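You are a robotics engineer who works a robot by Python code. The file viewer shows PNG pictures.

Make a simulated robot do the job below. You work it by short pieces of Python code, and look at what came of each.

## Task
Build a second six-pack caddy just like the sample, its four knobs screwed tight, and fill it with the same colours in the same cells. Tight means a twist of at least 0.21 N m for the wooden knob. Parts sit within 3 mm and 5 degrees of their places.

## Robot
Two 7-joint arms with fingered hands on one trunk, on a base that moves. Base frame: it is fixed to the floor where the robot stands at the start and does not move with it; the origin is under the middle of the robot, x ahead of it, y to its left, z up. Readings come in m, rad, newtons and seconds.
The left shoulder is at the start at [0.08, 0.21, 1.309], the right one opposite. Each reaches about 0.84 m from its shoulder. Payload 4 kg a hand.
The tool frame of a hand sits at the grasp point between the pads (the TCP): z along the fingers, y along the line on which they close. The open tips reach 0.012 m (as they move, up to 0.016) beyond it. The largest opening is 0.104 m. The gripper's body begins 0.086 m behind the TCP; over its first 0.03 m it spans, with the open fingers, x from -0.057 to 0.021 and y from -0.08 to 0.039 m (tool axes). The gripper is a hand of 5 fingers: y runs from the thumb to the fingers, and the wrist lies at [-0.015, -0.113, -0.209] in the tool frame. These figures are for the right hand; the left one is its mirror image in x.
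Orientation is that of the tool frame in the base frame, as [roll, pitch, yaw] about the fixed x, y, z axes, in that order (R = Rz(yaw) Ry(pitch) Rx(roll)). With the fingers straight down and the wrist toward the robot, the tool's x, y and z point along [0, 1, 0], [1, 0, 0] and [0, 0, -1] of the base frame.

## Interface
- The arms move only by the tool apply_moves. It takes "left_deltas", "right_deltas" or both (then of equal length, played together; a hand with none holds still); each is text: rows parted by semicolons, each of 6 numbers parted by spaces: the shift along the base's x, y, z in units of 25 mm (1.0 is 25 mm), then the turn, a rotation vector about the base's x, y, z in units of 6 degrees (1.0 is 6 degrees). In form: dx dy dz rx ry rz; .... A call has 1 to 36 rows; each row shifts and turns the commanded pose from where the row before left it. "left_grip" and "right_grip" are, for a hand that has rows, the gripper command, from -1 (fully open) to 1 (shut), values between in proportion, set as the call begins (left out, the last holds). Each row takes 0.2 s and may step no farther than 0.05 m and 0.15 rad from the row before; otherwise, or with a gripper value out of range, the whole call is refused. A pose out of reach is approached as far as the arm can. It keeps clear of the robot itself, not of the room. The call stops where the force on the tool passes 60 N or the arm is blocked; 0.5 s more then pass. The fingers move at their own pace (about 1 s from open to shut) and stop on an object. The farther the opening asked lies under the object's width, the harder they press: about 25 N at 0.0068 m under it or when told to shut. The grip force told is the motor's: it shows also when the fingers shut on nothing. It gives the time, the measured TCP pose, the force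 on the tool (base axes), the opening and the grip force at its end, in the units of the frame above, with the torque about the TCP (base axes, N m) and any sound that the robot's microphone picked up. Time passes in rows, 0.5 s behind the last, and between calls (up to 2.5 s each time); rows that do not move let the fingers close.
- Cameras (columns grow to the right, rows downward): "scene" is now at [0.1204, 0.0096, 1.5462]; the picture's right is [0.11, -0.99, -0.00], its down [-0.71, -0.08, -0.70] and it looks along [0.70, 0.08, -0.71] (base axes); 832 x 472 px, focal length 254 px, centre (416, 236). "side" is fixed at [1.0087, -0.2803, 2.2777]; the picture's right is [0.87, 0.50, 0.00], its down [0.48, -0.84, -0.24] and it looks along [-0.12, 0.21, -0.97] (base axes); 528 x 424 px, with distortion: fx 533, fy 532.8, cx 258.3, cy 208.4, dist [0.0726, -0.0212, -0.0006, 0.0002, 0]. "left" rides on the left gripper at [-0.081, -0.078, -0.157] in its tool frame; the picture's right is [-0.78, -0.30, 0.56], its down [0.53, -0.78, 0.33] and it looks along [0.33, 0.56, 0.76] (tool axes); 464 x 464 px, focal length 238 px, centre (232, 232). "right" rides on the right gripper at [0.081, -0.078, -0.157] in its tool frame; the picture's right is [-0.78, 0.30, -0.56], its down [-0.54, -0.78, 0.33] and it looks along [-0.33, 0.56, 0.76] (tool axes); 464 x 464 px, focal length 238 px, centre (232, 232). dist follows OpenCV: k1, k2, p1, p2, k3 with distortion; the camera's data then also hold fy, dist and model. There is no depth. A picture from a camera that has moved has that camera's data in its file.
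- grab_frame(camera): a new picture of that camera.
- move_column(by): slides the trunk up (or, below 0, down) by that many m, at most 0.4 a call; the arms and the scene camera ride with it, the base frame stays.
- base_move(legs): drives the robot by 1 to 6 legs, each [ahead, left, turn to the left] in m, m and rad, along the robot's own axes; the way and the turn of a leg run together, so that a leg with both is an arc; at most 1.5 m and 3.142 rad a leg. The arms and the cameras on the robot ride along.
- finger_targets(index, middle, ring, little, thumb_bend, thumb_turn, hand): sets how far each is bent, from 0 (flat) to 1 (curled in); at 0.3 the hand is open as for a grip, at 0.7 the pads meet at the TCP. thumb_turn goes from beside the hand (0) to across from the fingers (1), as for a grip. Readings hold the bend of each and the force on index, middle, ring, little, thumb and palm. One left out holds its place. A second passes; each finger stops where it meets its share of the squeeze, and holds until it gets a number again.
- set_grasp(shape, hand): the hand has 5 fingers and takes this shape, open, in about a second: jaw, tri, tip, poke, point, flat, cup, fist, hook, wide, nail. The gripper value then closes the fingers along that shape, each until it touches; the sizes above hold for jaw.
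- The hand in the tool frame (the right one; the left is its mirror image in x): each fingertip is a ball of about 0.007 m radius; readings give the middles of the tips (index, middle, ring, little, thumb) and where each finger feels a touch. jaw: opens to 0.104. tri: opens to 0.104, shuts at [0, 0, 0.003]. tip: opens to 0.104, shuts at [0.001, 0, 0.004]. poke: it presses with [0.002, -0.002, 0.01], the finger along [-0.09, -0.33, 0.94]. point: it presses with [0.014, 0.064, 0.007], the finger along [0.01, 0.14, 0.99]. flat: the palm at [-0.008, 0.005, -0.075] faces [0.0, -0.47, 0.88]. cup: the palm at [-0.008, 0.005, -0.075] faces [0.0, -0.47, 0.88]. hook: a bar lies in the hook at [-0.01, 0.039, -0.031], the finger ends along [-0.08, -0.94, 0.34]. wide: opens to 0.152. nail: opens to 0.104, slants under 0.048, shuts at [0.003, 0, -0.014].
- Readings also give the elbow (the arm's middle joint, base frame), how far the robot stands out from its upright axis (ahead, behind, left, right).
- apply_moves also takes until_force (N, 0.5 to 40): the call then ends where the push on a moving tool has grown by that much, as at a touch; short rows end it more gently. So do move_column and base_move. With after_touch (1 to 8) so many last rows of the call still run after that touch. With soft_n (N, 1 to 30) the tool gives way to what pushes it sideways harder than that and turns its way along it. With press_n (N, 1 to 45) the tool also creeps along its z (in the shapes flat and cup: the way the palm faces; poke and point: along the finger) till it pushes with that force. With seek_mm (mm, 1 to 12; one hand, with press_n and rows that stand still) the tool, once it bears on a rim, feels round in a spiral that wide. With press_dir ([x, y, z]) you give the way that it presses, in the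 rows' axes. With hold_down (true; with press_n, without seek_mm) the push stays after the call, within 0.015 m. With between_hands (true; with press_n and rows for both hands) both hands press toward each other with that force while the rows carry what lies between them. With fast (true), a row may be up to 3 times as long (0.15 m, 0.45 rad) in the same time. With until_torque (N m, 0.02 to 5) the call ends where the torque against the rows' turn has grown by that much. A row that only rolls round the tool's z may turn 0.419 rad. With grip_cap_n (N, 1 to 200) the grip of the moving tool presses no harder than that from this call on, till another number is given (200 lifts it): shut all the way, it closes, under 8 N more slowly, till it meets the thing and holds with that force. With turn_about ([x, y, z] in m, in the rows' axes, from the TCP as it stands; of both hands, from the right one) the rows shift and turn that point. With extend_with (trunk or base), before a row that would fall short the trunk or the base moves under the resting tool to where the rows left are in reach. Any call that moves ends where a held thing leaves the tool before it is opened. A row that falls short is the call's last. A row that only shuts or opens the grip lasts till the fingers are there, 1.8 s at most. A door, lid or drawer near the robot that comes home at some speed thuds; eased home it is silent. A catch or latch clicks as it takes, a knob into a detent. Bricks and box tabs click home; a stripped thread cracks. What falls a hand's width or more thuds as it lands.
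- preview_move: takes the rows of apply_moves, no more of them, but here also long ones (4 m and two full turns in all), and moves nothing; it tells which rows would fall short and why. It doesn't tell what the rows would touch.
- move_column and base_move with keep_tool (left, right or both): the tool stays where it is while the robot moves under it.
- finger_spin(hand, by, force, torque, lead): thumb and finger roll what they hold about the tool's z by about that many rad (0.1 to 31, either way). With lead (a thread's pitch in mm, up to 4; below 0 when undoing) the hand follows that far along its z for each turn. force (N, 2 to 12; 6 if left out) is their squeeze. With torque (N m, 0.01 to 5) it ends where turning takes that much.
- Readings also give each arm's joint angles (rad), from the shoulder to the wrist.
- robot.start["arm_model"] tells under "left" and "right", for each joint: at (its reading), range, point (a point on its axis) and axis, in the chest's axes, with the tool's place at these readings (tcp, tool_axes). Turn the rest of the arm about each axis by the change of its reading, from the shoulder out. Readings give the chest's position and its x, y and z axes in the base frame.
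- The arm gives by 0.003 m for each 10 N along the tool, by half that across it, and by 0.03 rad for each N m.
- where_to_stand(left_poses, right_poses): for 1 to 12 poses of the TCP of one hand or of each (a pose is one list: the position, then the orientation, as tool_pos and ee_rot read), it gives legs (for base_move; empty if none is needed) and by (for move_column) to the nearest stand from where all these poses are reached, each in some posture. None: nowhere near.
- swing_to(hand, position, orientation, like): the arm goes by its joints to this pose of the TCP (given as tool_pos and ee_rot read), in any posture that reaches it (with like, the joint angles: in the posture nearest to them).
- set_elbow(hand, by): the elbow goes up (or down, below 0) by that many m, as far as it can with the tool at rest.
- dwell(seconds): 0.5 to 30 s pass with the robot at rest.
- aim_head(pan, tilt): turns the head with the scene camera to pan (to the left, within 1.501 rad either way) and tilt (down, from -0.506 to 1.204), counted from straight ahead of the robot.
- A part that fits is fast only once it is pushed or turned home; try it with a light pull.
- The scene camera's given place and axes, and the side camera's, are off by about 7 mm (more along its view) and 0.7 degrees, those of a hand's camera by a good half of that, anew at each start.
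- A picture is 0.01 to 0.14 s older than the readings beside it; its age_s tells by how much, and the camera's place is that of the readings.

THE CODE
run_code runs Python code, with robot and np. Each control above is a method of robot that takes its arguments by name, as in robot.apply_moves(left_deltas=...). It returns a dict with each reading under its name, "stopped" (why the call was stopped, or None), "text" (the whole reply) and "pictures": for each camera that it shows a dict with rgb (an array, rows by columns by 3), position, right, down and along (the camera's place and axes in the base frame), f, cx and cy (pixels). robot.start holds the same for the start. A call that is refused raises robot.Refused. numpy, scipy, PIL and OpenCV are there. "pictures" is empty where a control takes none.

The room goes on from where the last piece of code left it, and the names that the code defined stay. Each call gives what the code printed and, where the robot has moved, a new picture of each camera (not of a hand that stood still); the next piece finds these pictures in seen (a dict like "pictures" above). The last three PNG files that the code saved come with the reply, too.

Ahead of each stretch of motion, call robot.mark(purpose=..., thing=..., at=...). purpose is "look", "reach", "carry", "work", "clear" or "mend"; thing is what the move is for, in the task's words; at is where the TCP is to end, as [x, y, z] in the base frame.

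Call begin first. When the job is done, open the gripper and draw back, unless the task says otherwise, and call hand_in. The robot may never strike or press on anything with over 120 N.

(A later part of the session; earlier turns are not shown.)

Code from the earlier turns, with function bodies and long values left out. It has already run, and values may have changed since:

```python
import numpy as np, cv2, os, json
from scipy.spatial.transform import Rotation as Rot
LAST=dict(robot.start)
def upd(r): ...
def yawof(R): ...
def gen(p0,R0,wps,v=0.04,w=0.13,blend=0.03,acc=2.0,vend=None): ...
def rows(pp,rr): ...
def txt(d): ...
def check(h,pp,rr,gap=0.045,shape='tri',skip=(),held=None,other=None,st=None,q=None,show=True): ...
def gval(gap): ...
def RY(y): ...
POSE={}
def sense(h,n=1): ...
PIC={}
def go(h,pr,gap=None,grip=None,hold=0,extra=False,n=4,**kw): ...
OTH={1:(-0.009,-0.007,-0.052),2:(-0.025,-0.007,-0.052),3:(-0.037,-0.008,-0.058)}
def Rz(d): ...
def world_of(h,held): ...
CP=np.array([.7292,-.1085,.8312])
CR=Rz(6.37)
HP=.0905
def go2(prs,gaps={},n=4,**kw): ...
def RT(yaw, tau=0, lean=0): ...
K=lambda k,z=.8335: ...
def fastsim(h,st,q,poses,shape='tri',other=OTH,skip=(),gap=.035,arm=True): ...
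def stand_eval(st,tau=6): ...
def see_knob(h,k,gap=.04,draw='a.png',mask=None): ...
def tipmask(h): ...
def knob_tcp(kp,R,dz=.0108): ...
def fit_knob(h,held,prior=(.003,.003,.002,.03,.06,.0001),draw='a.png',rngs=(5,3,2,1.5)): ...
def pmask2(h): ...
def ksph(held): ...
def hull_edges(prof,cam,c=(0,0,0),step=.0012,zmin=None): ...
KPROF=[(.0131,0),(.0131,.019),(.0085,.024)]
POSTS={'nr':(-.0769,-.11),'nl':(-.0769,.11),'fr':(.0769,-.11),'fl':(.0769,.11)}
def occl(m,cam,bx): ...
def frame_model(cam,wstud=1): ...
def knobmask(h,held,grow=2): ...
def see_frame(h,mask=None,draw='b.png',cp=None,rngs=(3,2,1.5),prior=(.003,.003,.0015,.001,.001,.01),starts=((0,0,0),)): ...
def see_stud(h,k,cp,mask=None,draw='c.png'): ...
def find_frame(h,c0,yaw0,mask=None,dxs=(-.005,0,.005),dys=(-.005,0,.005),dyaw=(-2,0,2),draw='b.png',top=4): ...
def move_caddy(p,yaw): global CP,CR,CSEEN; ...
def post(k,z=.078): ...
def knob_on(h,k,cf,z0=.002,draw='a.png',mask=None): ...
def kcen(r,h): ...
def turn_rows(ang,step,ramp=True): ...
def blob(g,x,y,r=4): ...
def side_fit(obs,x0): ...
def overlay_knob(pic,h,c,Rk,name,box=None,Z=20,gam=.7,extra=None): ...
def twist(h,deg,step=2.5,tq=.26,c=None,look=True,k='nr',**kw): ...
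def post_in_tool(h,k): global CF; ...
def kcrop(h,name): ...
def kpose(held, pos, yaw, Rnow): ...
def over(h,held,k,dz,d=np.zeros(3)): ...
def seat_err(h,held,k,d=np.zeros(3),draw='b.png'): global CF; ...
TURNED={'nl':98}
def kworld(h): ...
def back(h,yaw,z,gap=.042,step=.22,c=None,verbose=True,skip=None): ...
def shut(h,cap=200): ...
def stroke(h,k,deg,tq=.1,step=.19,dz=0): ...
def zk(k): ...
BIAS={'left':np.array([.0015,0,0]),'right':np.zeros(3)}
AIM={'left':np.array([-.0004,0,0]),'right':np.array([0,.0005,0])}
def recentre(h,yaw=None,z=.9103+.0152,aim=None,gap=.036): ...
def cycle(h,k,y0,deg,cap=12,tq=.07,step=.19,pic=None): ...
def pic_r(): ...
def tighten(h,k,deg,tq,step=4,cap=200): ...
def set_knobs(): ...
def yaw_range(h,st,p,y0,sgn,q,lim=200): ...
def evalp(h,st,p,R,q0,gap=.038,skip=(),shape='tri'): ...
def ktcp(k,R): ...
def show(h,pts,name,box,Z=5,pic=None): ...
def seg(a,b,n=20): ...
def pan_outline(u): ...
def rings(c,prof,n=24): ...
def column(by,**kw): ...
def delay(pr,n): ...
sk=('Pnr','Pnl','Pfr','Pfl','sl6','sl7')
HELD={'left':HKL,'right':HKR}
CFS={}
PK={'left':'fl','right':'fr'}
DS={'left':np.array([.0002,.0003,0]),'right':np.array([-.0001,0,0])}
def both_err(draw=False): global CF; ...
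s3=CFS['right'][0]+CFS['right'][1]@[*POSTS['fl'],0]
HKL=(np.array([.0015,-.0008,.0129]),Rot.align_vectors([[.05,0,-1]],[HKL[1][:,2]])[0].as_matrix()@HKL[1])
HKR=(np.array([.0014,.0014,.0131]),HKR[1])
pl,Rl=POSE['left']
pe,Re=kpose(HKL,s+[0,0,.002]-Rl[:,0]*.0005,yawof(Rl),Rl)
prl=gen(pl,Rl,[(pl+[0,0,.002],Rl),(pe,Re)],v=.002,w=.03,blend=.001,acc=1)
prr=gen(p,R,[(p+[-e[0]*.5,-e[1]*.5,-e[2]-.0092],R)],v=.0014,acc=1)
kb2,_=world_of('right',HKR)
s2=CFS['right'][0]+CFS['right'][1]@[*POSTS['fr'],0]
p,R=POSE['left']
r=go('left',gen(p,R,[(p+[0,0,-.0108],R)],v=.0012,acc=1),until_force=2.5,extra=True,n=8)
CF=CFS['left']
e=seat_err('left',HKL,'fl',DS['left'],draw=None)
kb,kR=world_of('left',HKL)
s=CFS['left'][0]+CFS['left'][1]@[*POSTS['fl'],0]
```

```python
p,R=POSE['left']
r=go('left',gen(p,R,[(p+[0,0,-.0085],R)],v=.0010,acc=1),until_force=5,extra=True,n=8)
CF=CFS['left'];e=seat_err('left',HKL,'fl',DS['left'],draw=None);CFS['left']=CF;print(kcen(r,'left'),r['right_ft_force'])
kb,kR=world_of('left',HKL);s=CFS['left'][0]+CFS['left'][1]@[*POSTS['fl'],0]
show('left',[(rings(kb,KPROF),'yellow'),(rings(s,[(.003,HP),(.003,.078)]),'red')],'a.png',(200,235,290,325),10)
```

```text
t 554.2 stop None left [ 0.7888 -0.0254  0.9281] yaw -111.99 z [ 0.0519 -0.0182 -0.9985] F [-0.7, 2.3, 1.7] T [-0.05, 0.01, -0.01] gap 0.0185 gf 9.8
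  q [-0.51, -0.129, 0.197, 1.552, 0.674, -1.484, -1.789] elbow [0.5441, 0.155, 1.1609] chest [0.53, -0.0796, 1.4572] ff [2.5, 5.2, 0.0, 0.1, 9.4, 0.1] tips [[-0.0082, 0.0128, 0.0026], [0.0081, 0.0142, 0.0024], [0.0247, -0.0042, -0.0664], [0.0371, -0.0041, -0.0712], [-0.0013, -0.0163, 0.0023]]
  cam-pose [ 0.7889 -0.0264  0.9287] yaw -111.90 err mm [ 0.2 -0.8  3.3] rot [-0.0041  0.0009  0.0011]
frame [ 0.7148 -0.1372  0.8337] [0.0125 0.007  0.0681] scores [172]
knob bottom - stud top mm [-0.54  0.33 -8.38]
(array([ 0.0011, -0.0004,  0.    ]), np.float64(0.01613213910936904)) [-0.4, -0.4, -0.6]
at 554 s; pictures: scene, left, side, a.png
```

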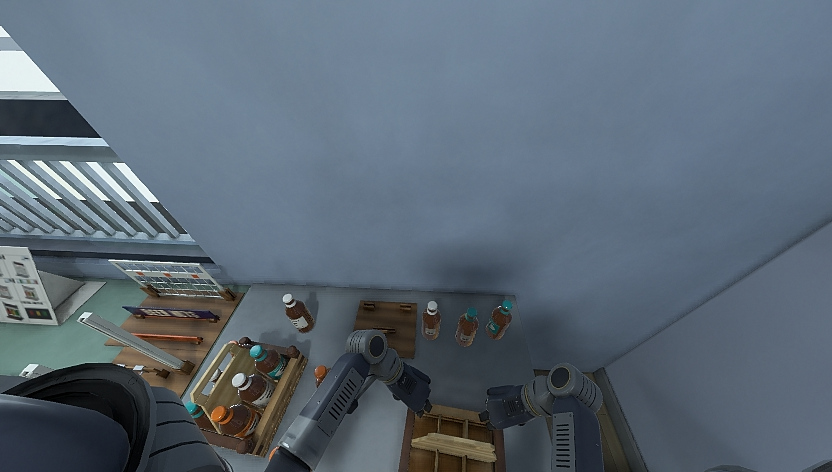

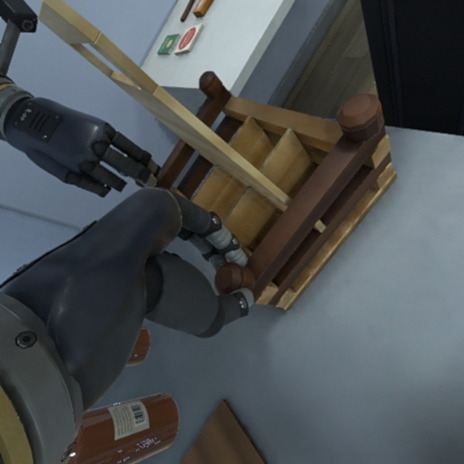

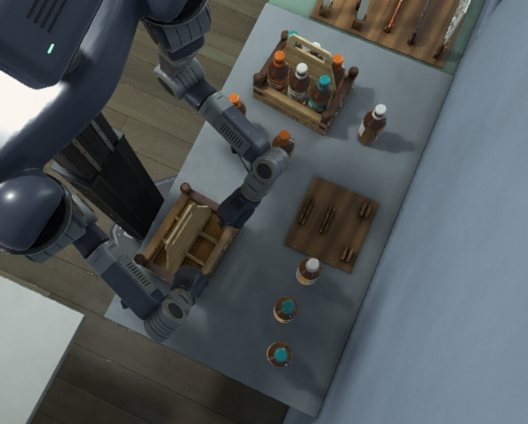

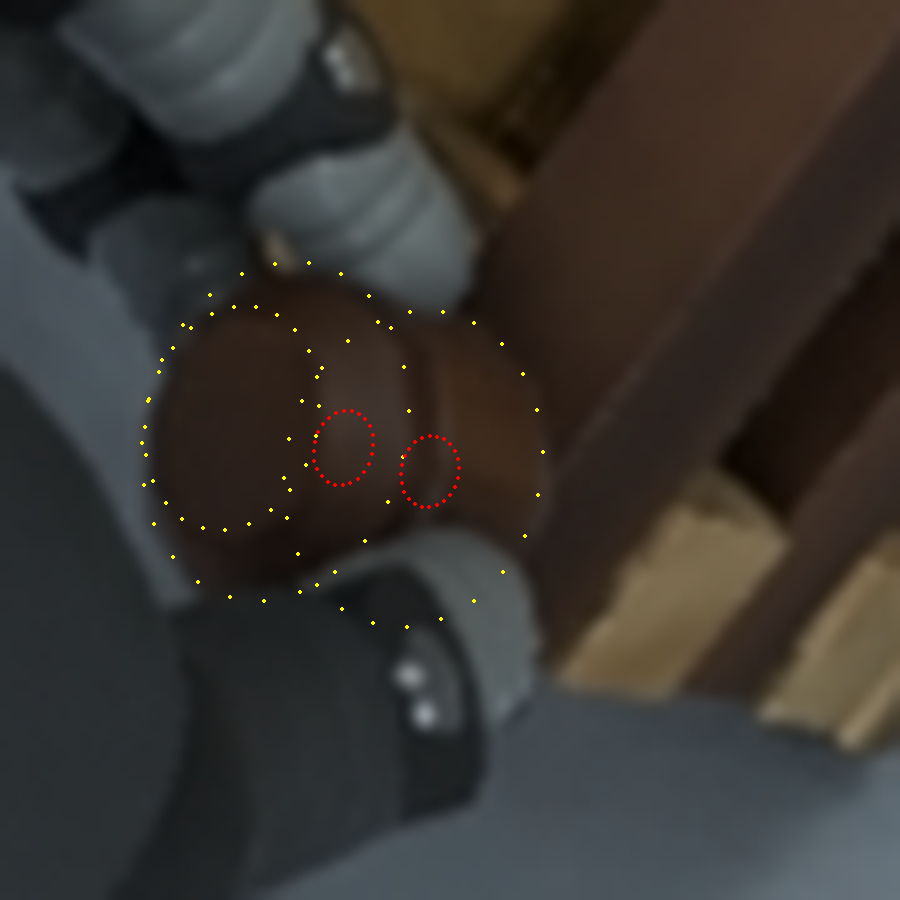

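```python
HH=('left','right');TURNED.update(fl=0,fr=0)
def prof_n(n): 
    w=np.ones(n);w[[0,-1]]=.5;return np.concatenate([[0],np.cumsum(w)/w.sum()])
def stroke2(degs,tq=.085,dz={},step=.147,lead=0,**kw):
    n=int(np.ceil(np.radians(max(degs.values()))/step))+1;a={};y0={}
    for h,deg in degs.items():
        p,R=POSE[h];c=kworld(h);y0[h]=yawof(R);f=prof_n(n);Q=Rot.from_euler('z',(-deg*f)[:,None],degrees=True)
        pp=c+Q.apply(p-c)+f[:,None]*[0,0,dz.get(h,0)];a[h+'_deltas']=txt(np.vstack([np.zeros((lead,6)),rows(pp,Q*Rot.from_matrix(R))]))
    r=upd(robot.apply_moves(**a,until_torque=tq,**kw));POSE.clear();print('turn t',r['t'],r['stopped']);cs={}
    for h in HH:
        PIC[h]=sense(h,2);c,rad=kcen(r,h);cs[h]=c;k=PK[h]
        if h in degs: TURNED[k]+=(y0[h]-yawof(POSE[h][1])+20)%360-20
        F=r[h+'_ft_force'];print('   ',h,'total %.0f yaw %.0f'%(TURNED[k],yawof(POSE[h][1])),'cen',np.round(c[:2]*1e3,1),'rad %.4f'%rad,'F',F,'Tz %.3f'%(r[h+'_torque'][2]-np.cross(POSE[h][1]@c,F)[2]),'knob',kworld(h)[:2])
    for kk in r:
        if 'sound' in kk or 'heard' in kk or 'micro' in kk: print(kk,r[kk])
    return r,cs
def back2(yaws,gap=.042,step=.22,shift=np.zeros(3)):
    ds={};tps={}
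    for h,yaw in yaws.items():
        c=kworld(h);p,R=POSE[h];R1=RT(yaw);tp=np.array([c[0],c[1],zk(PK[h])])-R1@(AIM[h]+BIAS[h]);tps[h]=tp
        if np.arccos(-R[2,2])>.02: d=rows(*gen(p,R,[(tp,R1)],v=.01,w=.145,acc=1))
        else:
            ang=np.radians((yaw-yawof(R))%360);n=int(np.ceil((ang-.2)/step));d=np.zeros((n+2,6));d[1:-1,5]=(ang-.2)/n/np.radians(6);d[0,5]=.1/np.radians(6)
            d[-1,:3]=(tp-p)/.025;Rm=Rz(np.degrees(ang-.1))@R;d[-1,3:]=Rot.from_matrix(R1@Rm.T).as_rotvec()/np.radians(6)
        ds[h]=d
    N=max(len(d) for d in ds.values());a={}
    for h,d in ds.items(): a[h+'_deltas']=txt(np.vstack([np.zeros((1,6)),d,np.zeros((N-len(d),6))]));a[h+'_grip']=gval(gap)
    r=upd(robot.apply_moves(**a));POSE.clear();s='back t %s %s'%(r['t'],r['stopped'])
    for h in HH:
        PIC[h]=sense(h,3)
        if h in tps: s+=' | %s err %s ff %.1f'%(h,np.round((POSE[h][0]-tps[h])*1e3,1),max(r[h+'_finger forces']))
    print(s);return r
def shut2(hs=HH,cap=12):
    a={}
    for h in hs: a[h+'_deltas']=txt(np.zeros((1,6)));a[h+'_grip']=1
    r=upd(robot.apply_moves(**a,grip_cap_n=cap));POSE.clear();s='shut t %s %s'%(r['t'],r['stopped']);ok=not r['stopped']
    for h in HH:
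        sense(h);c,rad=kcen(r,h)
        if h in hs:
            s+=' | %s cen %s rad %.4f F %s'%(h,np.round(c[:2]*1e3,1),rad,r[h+'_ft_force']);BIAS[h]=np.clip(BIAS[h]+.15*(AIM[h]-c),-.002,.002)
            ok=ok and abs(c[0]-AIM[h][0])<.0042 and abs(c[1])<.0055 and .016<rad<.021
    print(s);return r,ok
BIAS={h:np.zeros(3) for h in HH};AIM['right']=np.array([-.0005,.0003,0]);AIM['left']=np.array([-.0005,0,0])
for h in HH: sense(h)
robot.mark(purpose='work',thing='wooden knob',at=[float(x) for x in post('fr',.093)])
r,cs=stroke2({'left':42,'right':76},dz={'left':-.0005,'right':-.0012},step=.12)
```

```text
turn t 558.0 None
    left total 42 yaw -154 cen [ 1.2 -1.1] rad 0.0168 F [1.9, 2.4, 1.2] Tz 0.035 knob [ 0.7894 -0.0265]
    right total 76 yaw 32 cen [-0.   0.4] rad 0.0187 F [-0.9, 1.3, 2.3] Tz 0.049 knob [ 0.7905 -0.2453]
at 558 s; pictures: scene, right, left, side
```

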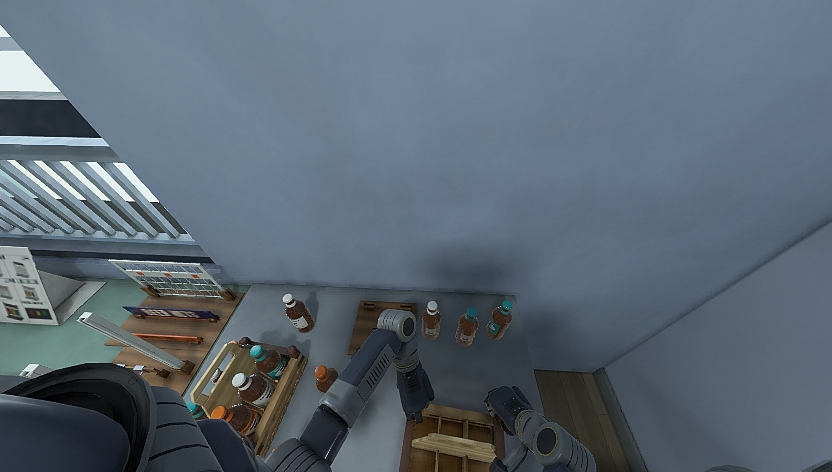

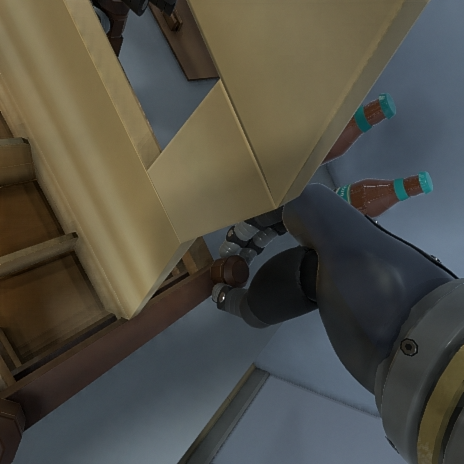

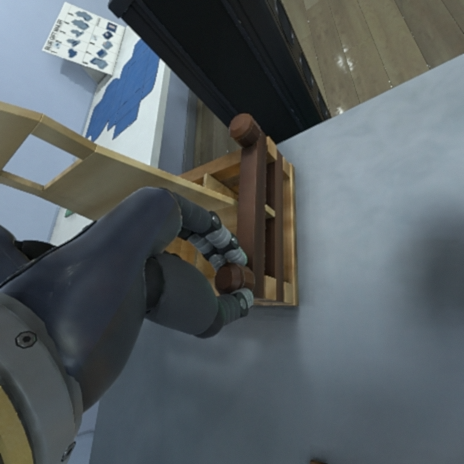

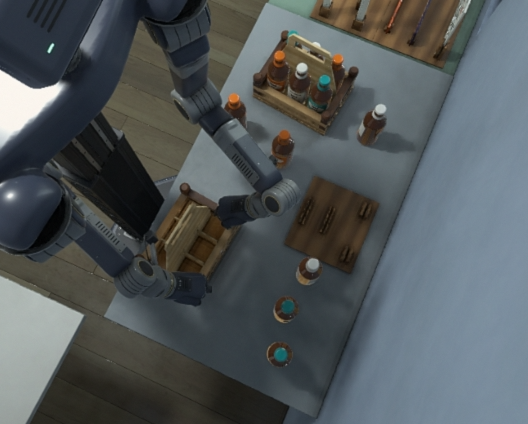

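```python
def cycle2(yl=-40,yr=133,dl=108,dr=101,cap=12,tq=.085,step=.147):
    r=back2({'left':yl,'right':yr})
    if r['stopped']: return False
    r,ok=shut2(cap=cap)
    if not ok: print('off centre');return False
    r,cs=stroke2({'left':dl,'right':dr},tq=tq,step=step,dz={'left':-.0003,'right':-.0003})
    return (not r['stopped']) and max(abs(c[0]) for c in cs.values())<.006
for i in range(2):
    if not cycle2(): break
```

```text
back t 562.7 None | left err [ 2.   0.5 -1.7] ff 0.1 | right err [-0.1 -3.1  0.3] ff 0.0
shut t 565.0 None | left cen [-1.1 -0. ] rad 0.0181 F [0.4, 1.7, 0.1] | right cen [-2.8  0.2] rad 0.0191 F [-0.4, -1.8, 0.4]
turn t 568.3 None
    left total 150 yaw -148 cen [-2.1  0. ] rad 0.0176 F [0.2, 0.7, 0.3] Tz 0.001 knob [ 0.7902 -0.0254]
    right total 177 yaw 32 cen [-1.4 -0.1] rad 0.0178 F [0.3, -1.2, 0.8] Tz 0.040 knob [ 0.7925 -0.2438]
back t 572.7 None | left err [-0.2  1.4  0.2] ff 0.1 | right err [-2.2 -0.7  0.3] ff 0.1
shut t 575.0 None | left cen [-0.4 -0.3] rad 0.0190 F [1.1, -0.6, 0.2] | right cen [ 0.2 -2.3] rad 0.0188 F [0.4, 1.4, 1.0]
turn t 578.4 None
    left total 258 yaw -148 cen [ 0. -0.] rad 0.0183 F [-0.5, -5.5, 1.0] Tz 0.030 knob [ 0.789  -0.0279]
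    right total 278 yaw 32 cen [ 0.5 -2.3] rad 0.0187 F [0.8, 3.1, -0.4] Tz 0.066 knob [ 0.7937 -0.245 ]
at 578 s; pictures: scene, right, left, side
```

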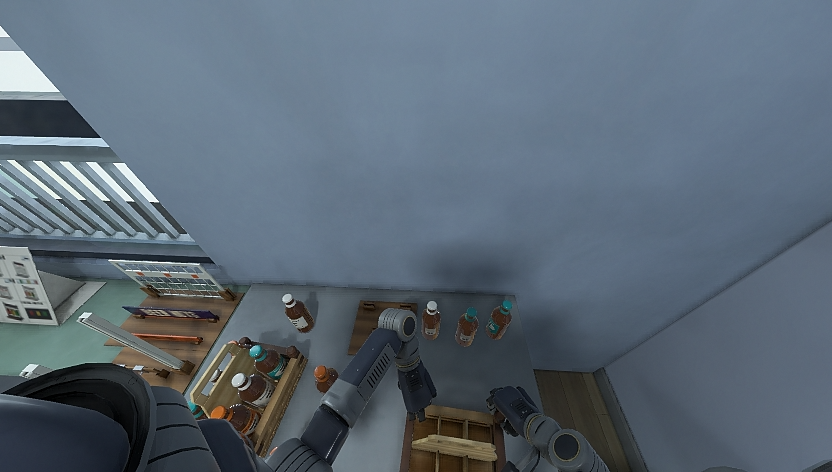

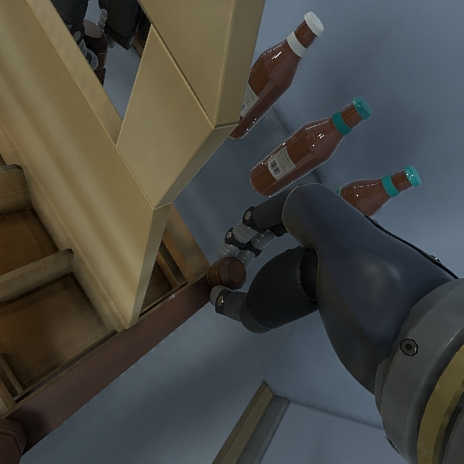

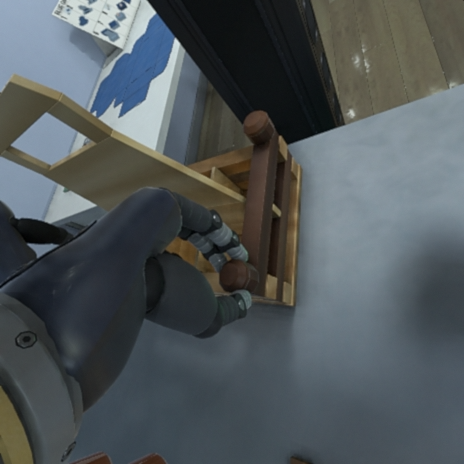

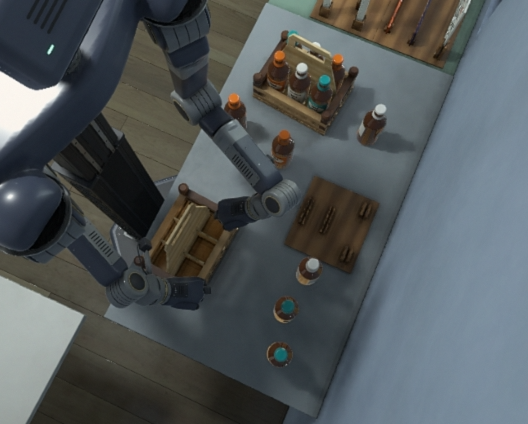

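```python
def cyaw():
    a,b=kworld('left'),kworld('right');return np.degrees(np.arctan2(b[0]-a[0],a[1]-b[1]))
for i in range(4):
    y=float(np.clip(cyaw(),-3,8))
    if not cycle2(yl=-39+y,yr=133,dl=108,dr=103-y): break
print(cyaw())
```

```text
back t 582.8 None | left err [0.3 2.7 1.6] ff 0.0 | right err [-0.3 -1.7  0.3] ff 0.1
shut t 584.2 None | left cen [-1.3  0.6] rad 0.0191 F [0.2, -0.2, 0.6] | right cen [-1.2 -1.7] rad 0.0191 F [-0.6, 1.2, 0.9]
turn t 587.5 None
    left total 366 yaw -145 cen [-2.7  0.3] rad 0.0189 F [1.1, -0.2, 0.3] Tz 0.062 knob [ 0.7876 -0.0257]
    right total 379 yaw 32 cen [ 0.2 -1. ] rad 0.0177 F [-2.4, 1.0, -0.1] Tz 0.022 knob [ 0.7965 -0.2449]
back t 591.4 None | left err [ 2.2  0.7 -0.6] ff 0.1 | right err [-1.4 -0.2  1.5] ff 0.1
shut t 593.0 None | left cen [-1.4  0.1] rad 0.0187 F [0.1, 1.2, 0.5] | right cen [-1.3  0.3] rad 0.0184 F [-0.2, 0.3, -0.4]
turn t 596.2 None
    left total 474 yaw -145 cen [-1.9 -0. ] rad 0.0187 F [0.5, 1.4, 0.4] Tz 0.002 knob [ 0.7871 -0.0253]
    right total 480 yaw 32 cen [-2.3 -0.3] rad 0.0180 F [-1.5, -0.8, 0.6] Tz -0.006 knob [ 0.7981 -0.2457]
back t 599.8 None | left err [ 2.3 -0.2  1.8] ff 0.1 | right err [-2.  -1.3  1. ] ff 0.1
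shut t 601.2 None | left cen [-0.2 -0.3] rad 0.0188 F [0.0, 0.4, 0.4] | right cen [-2.9  1.8] rad 0.0183 F [-1.0, -1.2, 0.1]
turn t 604.5 None
    left total 582 yaw -144 cen [-0.2 -0.2] rad 0.0187 F [0.3, 2.9, 0.1] Tz 0.020 knob [ 0.7877 -0.0249]
    right total 580 yaw 33 cen [-1.9  1.3] rad 0.0178 F [-0.2, -2.3, 0.1] Tz 0.025 knob [ 0.7973 -0.2433]
back t 608.2 None | left err [ 0.5 -1.3  1.3] ff 0.1 | right err [-1.4  1.2  0.6] ff 0.1
shut t 610.1 None | left cen [-0.8 -1. ] rad 0.0190 F [0.8, 1.3, 0.3] | right cen [ 0.1 -1.3] rad 0.0183 F [-0.3, -1.3, -0.5]
turn t 613.4 None
    left total 690 yaw -145 cen [-0.1 -1.1] rad 0.0181 F [2.1, 1.9, -0.4] Tz 0.010 knob [ 0.7875 -0.0251]
    right total 681 yaw 32 cen [-0.3 -2.2] rad 0.0189 F [-1.0, -0.4, -1.0] Tz 0.051 knob [ 0.7984 -0.2449]
2.8316588494323884
at 613 s; pictures: scene, right, left, side
```

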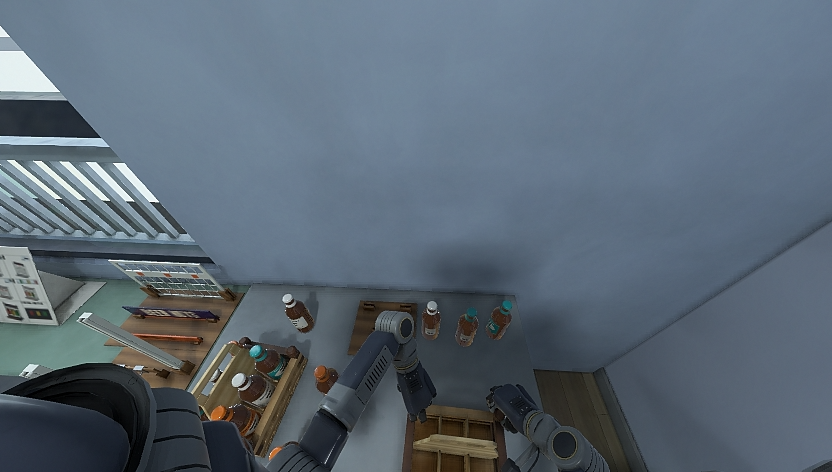

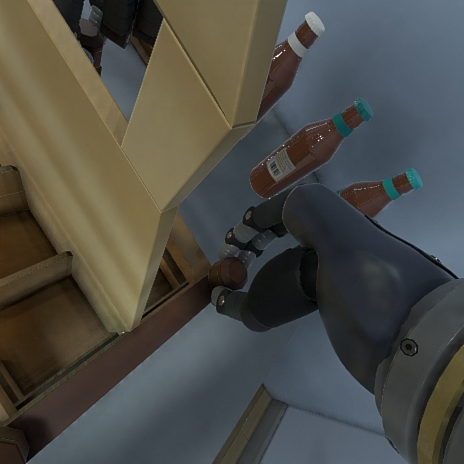

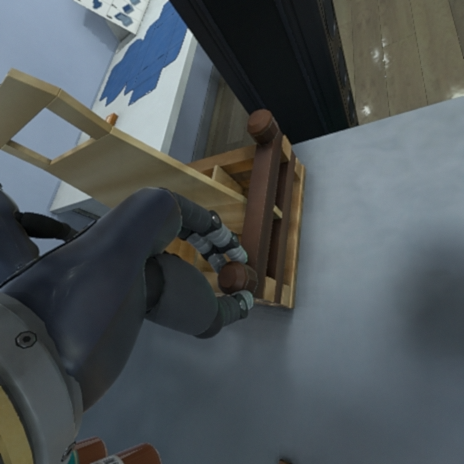

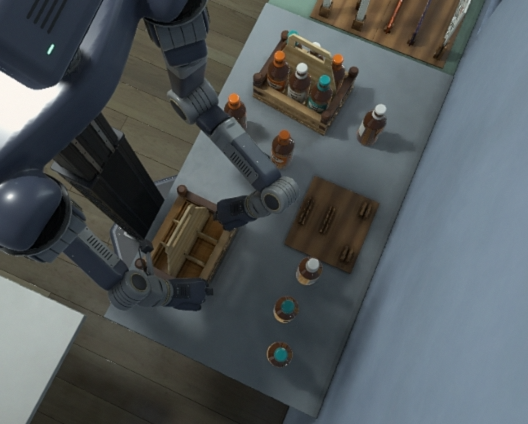

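```python
for i in range(4):
    y=float(np.clip(cyaw(),-3,8))
    if not cycle2(yl=-39+y,yr=134,dl=108,dr=104-y): break
print(cyaw())
```

```text
back t 617.0 None | left err [-0.5 -2.4 -0.3] ff 0.1 | right err [ 0.1 -0.7 -1.3] ff 0.1
shut t 619.0 None | left cen [-2.1 -0.3] rad 0.0185 F [0.9, 1.1, 0.1] | right cen [ 2.5 -0.1] rad 0.0194 F [0.5, 0.2, -0.5]
turn t 622.2 None
    left total 798 yaw -144 cen [-2.1 -0.3] rad 0.0185 F [0.0, -1.5, -0.5] Tz 0.008 knob [ 0.7852 -0.0282]
    right total 782 yaw 33 cen [ 0.9 -1. ] rad 0.0183 F [-0.6, 0.9, -0.1] Tz 0.061 knob [ 0.7985 -0.2489]
back t 626.0 None | left err [ 1.3  1.4 -0.7] ff 0.1 | right err [-1.3  0.6  0.8] ff 0.0
shut t 627.6 None | left cen [0.6 0.4] rad 0.0184 F [0.6, -2.0, 0.1] | right cen [-0.3  2. ] rad 0.0187 F [-0.5, 1.2, 0.3]
turn t 631.0 None
    left total 905 yaw -144 cen [1.  1.1] rad 0.0180 F [0.1, -1.4, -0.2] Tz 0.029 knob [ 0.7847 -0.0284]
    right total 883 yaw 33 cen [-0.3  2. ] rad 0.0187 F [0.1, 2.5, 0.1] Tz 0.026 knob [ 0.7971 -0.2468]
back t 634.5 None | left err [ 1.6 -0.6  1.2] ff 0.1 | right err [-0.6 -0.3  1.2] ff 0.1
shut t 636.2 None | left cen [-2.2  0.6] rad 0.0187 F [0.2, 0.9, 0.0] | right cen [-2.9  0.2] rad 0.0185 F [-1.3, 0.1, 0.1]
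turn t 639.5 None
    left total 1013 yaw -144 cen [-1.9  0.1] rad 0.0188 F [0.1, 4.0, 0.5] Tz 0.055 knob [ 0.7854 -0.0302]
    right total 984 yaw 33 cen [-3.7 -0.9] rad 0.0187 F [-1.2, -3.6, 0.0] Tz 0.049 knob [ 0.7996 -0.2507]
back t 643.8 None | left err [ 0.9  0.1 -2.4] ff 0.1 | right err [ 0.9  2.9 -0.1] ff 0.1
shut t 646.5 None | left cen [0.3 0.2] rad 0.0187 F [0.3, 2.3, -0.6] | right cen [ 1.3 -0.4] rad 0.0189 F [-0.3, -1.4, 0.3]
turn t 649.8 None
    left total 1121 yaw -143 cen [-1.7  1.1] rad 0.0182 F [0.9, -2.8, 0.5] Tz 0.055 knob [ 0.7842 -0.0308]
    right total 1084 yaw 34 cen [-0.2 -0.1] rad 0.0191 F [-0.1, 3.4, -0.3] Tz 0.040 knob [ 0.7993 -0.251 ]
3.918355611435846
at 650 s; pictures: scene, right, left, side
```

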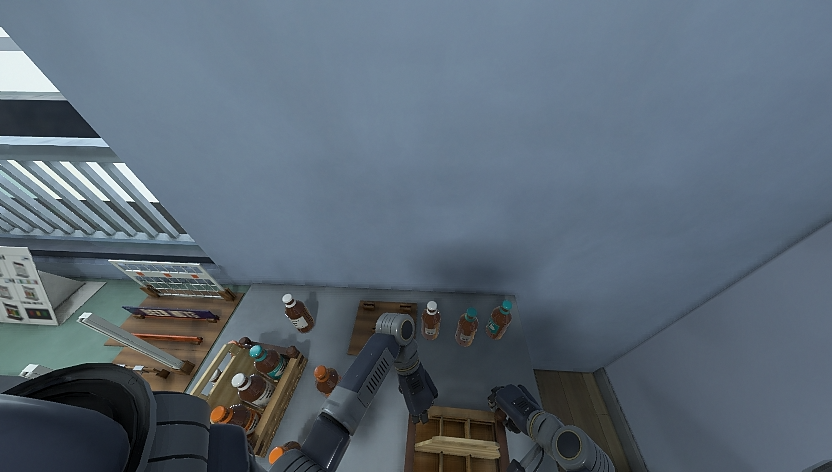

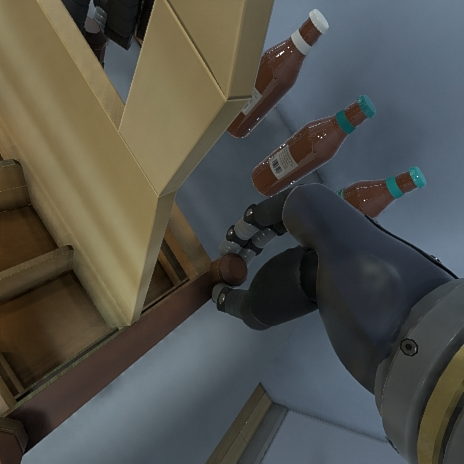

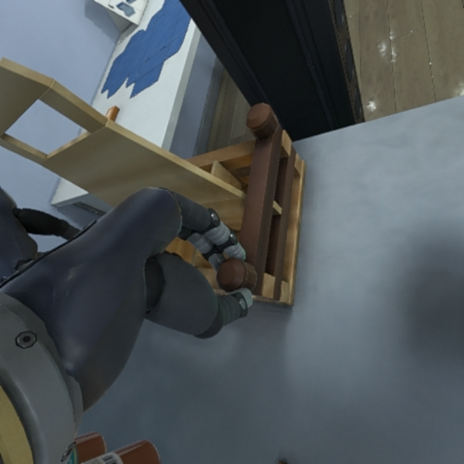

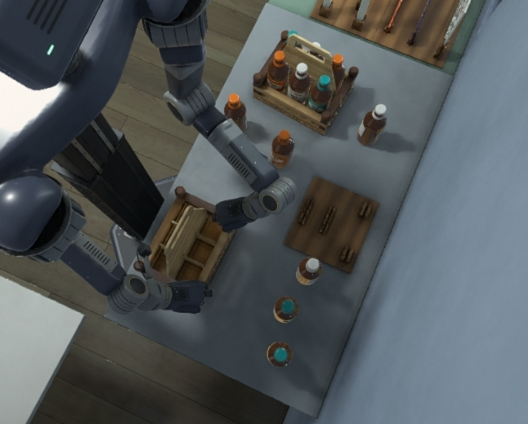

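```python
y=float(np.clip(cyaw(),-3,8))
ok=cycle2(yl=-38+y,yr=134,dl=60,dr=103-y,cap=16,tq=.12,step=.11)
kcrop('left','a.png');kcrop('right','b.png')
```

```text
back t 653.2 None | left err [0.5 2.8 1.5] ff 0.1 | right err [-0.6  0.7  0.9] ff 0.1
shut t 655.1 None | left cen [-0.3  1.1] rad 0.0188 F [-0.7, -0.4, 0.5] | right cen [-1.9  1.2] rad 0.0190 F [-0.7, 1.2, 0.3]
turn t 662.6 stopped in row 16 (right hand): the torque grew by the amount asked; the commanded pose is now the measured one
    left total 1176 yaw -89 cen [-4.1  1.2] rad 0.0182 F [1.5, -0.2, 0.5] Tz 0.047 knob [ 0.781  -0.0331]
    right total 1175 yaw 44 cen [-3.7  1.4] rad 0.0176 F [-2.4, 1.2, 0.2] Tz 0.090 knob [ 0.8026 -0.2502]
at 663 s; pictures: scene, right, left, side, a.png, b.png
```

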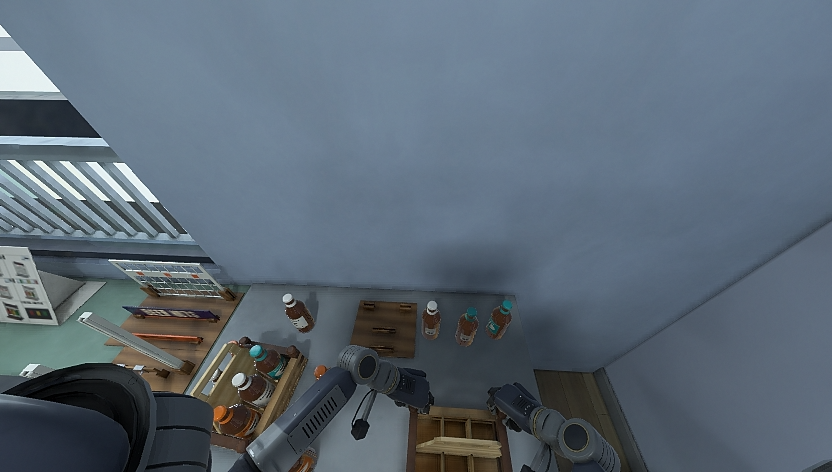

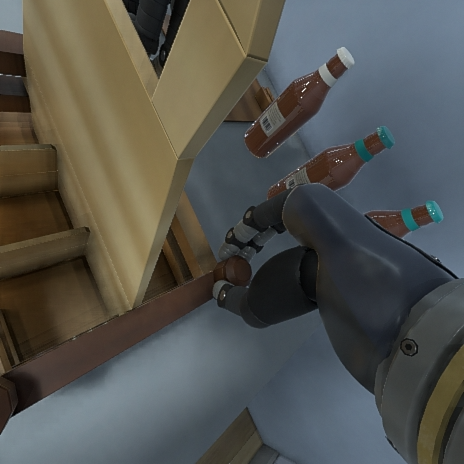

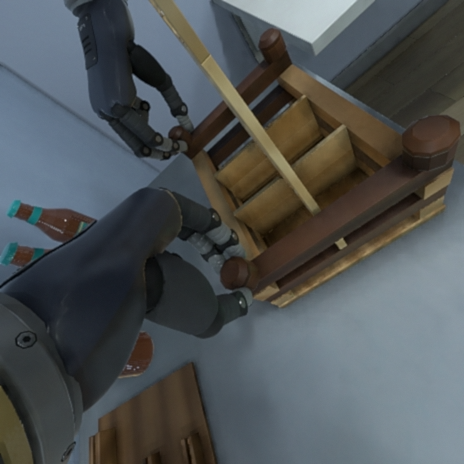

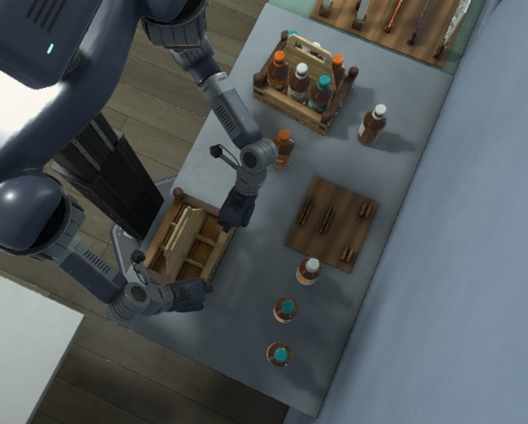

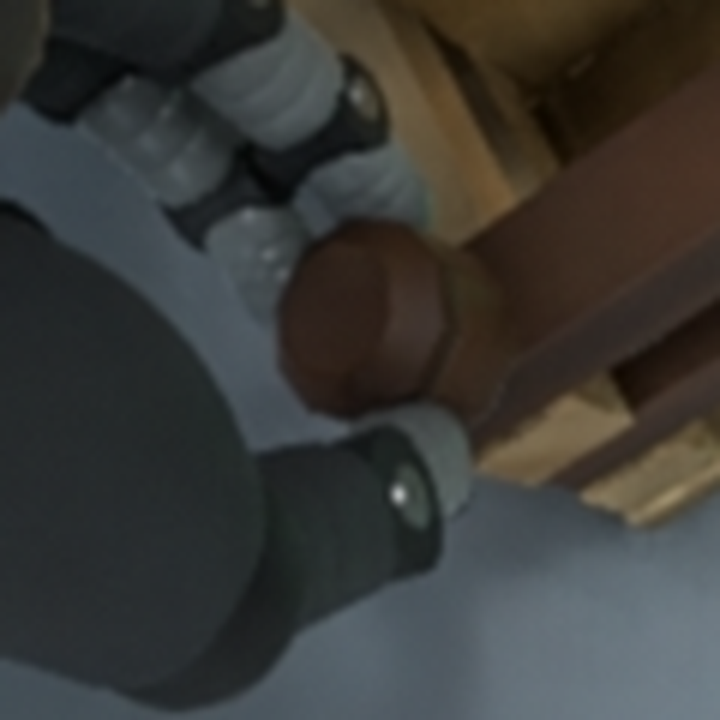

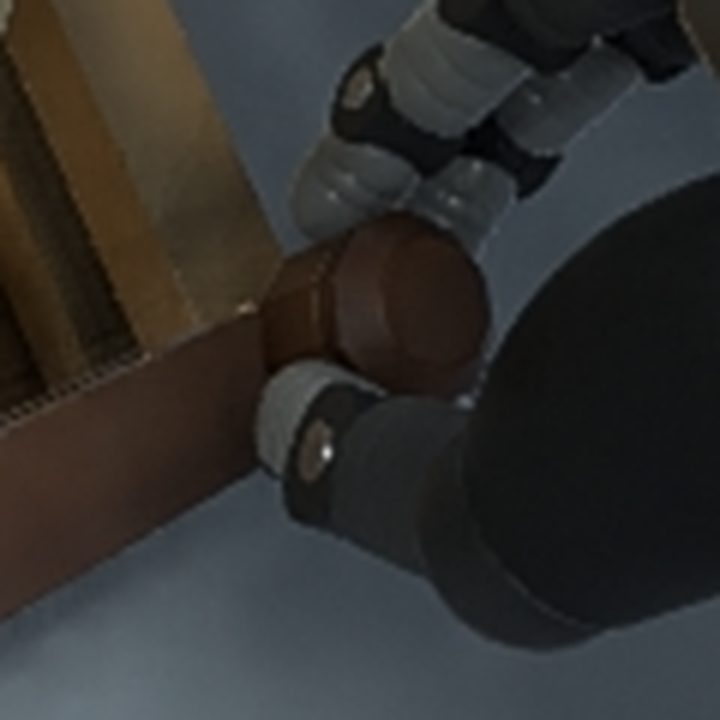

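```python
r=back2({'left':-62,'right':122});r,ok=shut2(cap=14)
def cpose():
    a,b=kworld('left'),kworld('right');yw=cyaw();return (a+b)/2-Rz(yw)@[.0769,0,0],yw
cc,yw=cpose();print(cc,yw)
if ok:
    sh=np.array([.728,-.112,0])-[cc[0],cc[1],0];print(sh)
    move_caddy((.728,-.112),yw);CSEEN=(CP.copy(),CR.copy());set_knobs()
    prs={h:gen(*POSE[h],[(POSE[h][0]+sh,POSE[h][1])],v=.005) for h in HH}
    for h in HH: check(h,*prs[h],gap=.02,other=OTH,skip=sk+('pan0','pan1','pan2','pan3','pan4','pan5','sl4','sl5','ears'))
    robot.mark(purpose='mend',thing='six-pack caddy',at=[float(x) for x in POSE['left'][0]+sh])
    r=go2(prs);print(kcen(r,'left'),kcen(r,'right'),cpose())
```

```text
back t 665.7 None | left err [1.3 0.3 0.2] ff 0.2 | right err [-2.   0.9 -0.7] ff 0.1
shut t 667.6 None | left cen [ 1.2 -0.3] rad 0.0177 F [-1.0, -1.5, -0.6] | right cen [0.6 0.3] rad 0.0187 F [0.9, 0.2, 0.9]
[ 0.7152 -0.1475  0.9211] 4.6336689327466125
[0.0128 0.0355 0.    ]
rows 10 ikerr 0.000 marg 0.69 q_end [-0.92 -0.46  0.4   1.72  0.68 -0.82 -0.87] [(0.026, 'd2', 'f0', 1), (0.043, 'sl2', 'f1', 9), (0.062, 'sl1', 'f1', 1), (0.081, 'd1', 'f0', 1)]
rows 10 ikerr 0.000 marg 0.16 q_end [-0.48 -0.03  0.57  1.45  0.55 -1.8  -2.15] [(0.043, 'sl3', 'f1', 1), (0.052, 'd1', 'f1', 10), (0.062, 'sl1', 'f1', 1), (0.095, 'Knr', 'f0', 1)]
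t 670.1 stop None left [0.7935 0.0029 0.9251] yaw -62.56 z [-0.0066  0.0018 -1.    ] F [-1.4, -3.5, -0.7] T [-0.09, -0.02, -0.05] gap 0.018 gf 13.6
  q [-0.923, -0.478, 0.394, 1.733, 0.688, -0.812, -0.88] elbow [0.4937, 0.2478, 1.198] chest [0.5298, -0.0792, 1.4571] ff [8.3, 7.3, 0.1, 0.1, 11.7, 0.0] tips [[-0.0087, 0.0144, 0.0041], [0.0086, 0.0157, 0.0049], [0.0253, -0.0052, -0.0644], [0.0376, -0.006, -0.0709], [-0.0014, -0.0179, 0.0035]]
  cam-pose [0.7937 0.0031 0.9254] err mm [-1.3  1.2  0.1] rot [-0.0022 -0.     -0.0019]
t 670.1 stop None right [ 0.8155 -0.2155  0.9252] yaw 121.77 z [-0.0053  0.0009 -1.    ] F [0.0, 2.0, 0.6] T [0.05, 0.03, -0.03] gap 0.0195 gf 10.5
  q [-0.475, -0.038, 0.565, 1.459, 0.557, -1.798, -2.145] elbow [0.592, -0.2889, 1.1584] chest [0.5298, -0.0792, 1.4571] ff [5.7, 7.8, 0.0, 0.0, 8.5, 0.0] tips [[0.009, 0.0171, 0.0042], [-0.0078, 0.0156, 0.0037], [-0.0252, -0.0042, -0.0658], [-0.0372, -0.0067, -0.0704], [-0.0003, -0.0184, 0.0029]]
  cam-pose [ 0.8151 -0.2164  0.9243] err mm [ 1.  -2.2 -0.6] rot [ 0.0003  0.0011 -0.0009]
(array([ 0.0011, -0.0004,  0.    ]), np.float64(0.017720072144825835)) (array([ 0.0021, -0.0001,  0.    ]), np.float64(0.018500473058625476)) (array([ 0.7273, -0.1133,  0.9208]), np.float64(4.868036885399489))
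at 670 s; pictures: scene, right, left, side
```

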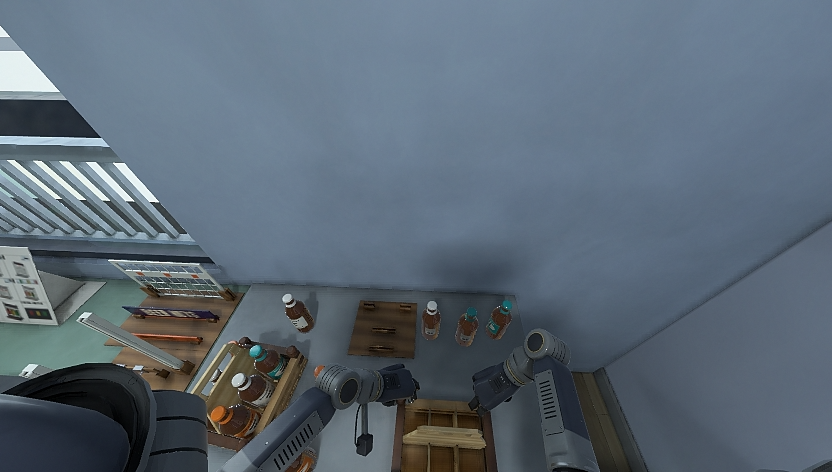

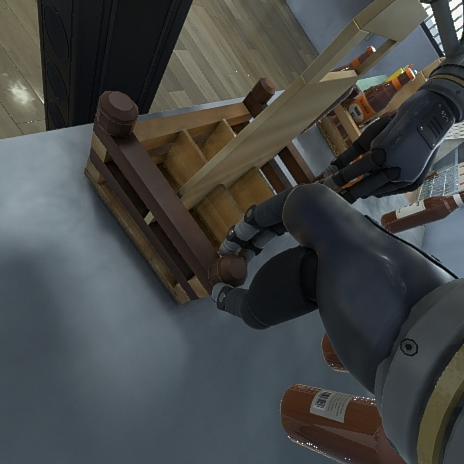

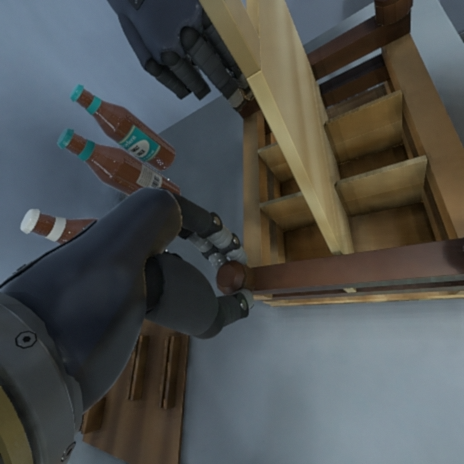

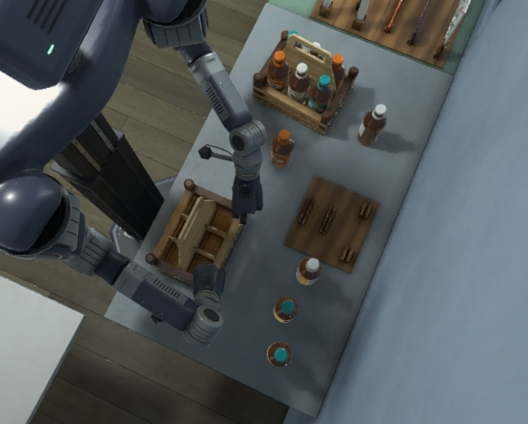

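```python
robot.mark(purpose='work',thing='wooden knob',at=[float(x) for x in POSE['left'][0]])
r=tighten('left','fl',44,.33,step=5);kcrop('left','a.png');print('   right',np.round(kcen(LAST,'right')[0]*1e3,1),LAST['right_ft_force'],LAST['right_torque'])
```

```text
tight t 672.5 None by 43 total 1219 cen mm [ 0.2 -0.5] rad 0.0174 ff [12.4, 15.0, 0.1, 0.0, 24.2, 0.0] F [0.5, -3.2, 0.3] T [-0.04, -0.02, 0.17] T on knob 0.171 tips [[-0.0087, 0.0144, 0.0041], [0.008, 0.015, 0.0031], [-0.004, -0.0174, 0.0016]]
   right [1.4 0.8 0. ] [-0.6, 3.9, 0.2] [0.06, 0.02, -0.02]
at 673 s; pictures: scene, left, side, a.png
```

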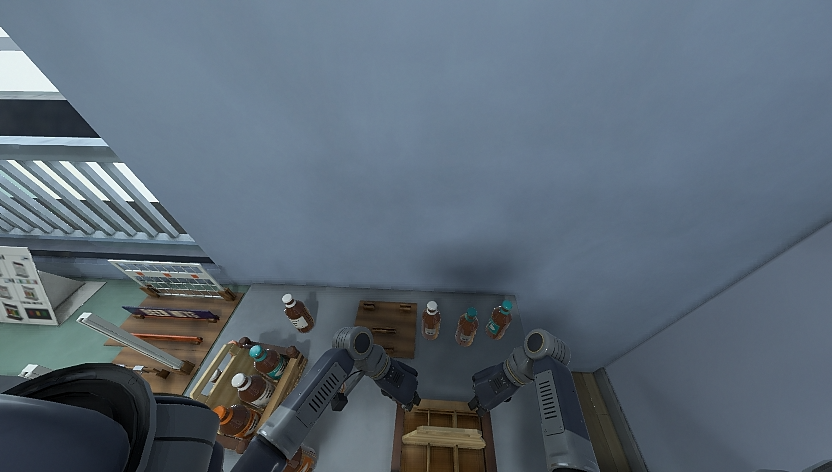

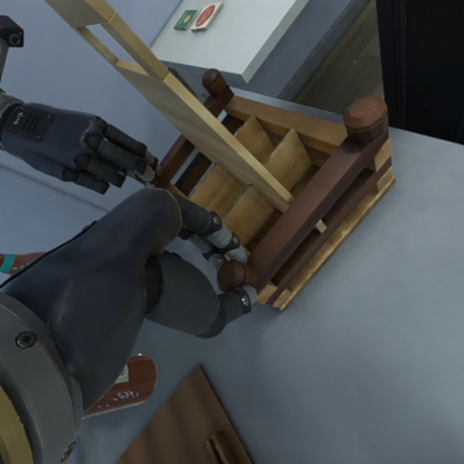

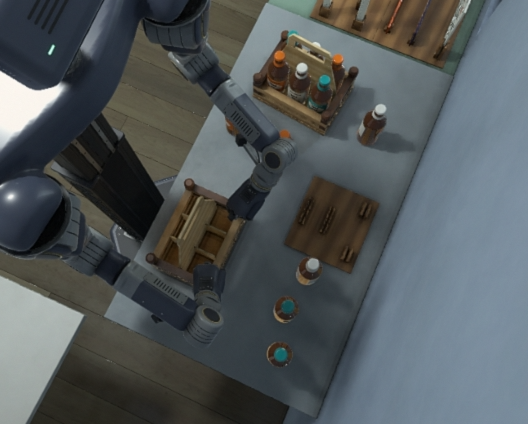

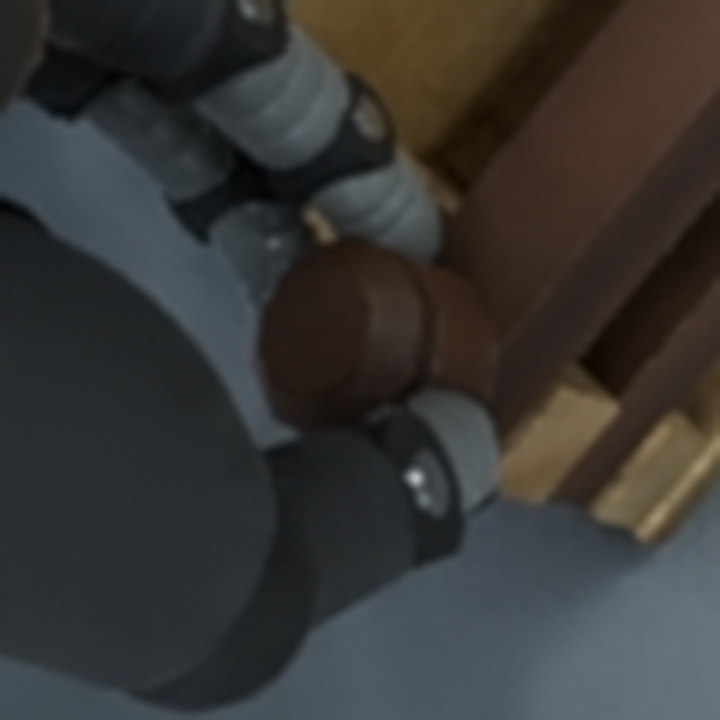

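```python
r=tighten('left','fl',32,.15,step=4.6);kcrop('left','a.png');print('   right',np.round(kcen(LAST,'right')[0]*1e3,1),LAST['right_ft_force'],LAST['right_torque'])
```

```text
tight t 675.0 None by 32 total 1251 cen mm [ 1.1 -0.1] rad 0.0173 ff [9.8, 18.4, 0.1, 0.0, 26.2, 0.0] F [1.7, -2.0, 0.0] T [-0.17, 0.01, 0.3] T on knob 0.300 tips [[-0.0089, 0.014, 0.0036], [0.0081, 0.0157, 0.0045], [-0.0019, -0.0171, 0.0019]]
   right [1.4 0.4 0. ] [-0.6, 1.3, 0.3] [0.03, 0.02, -0.03]
at 675 s; pictures: scene, left, side, a.png
```

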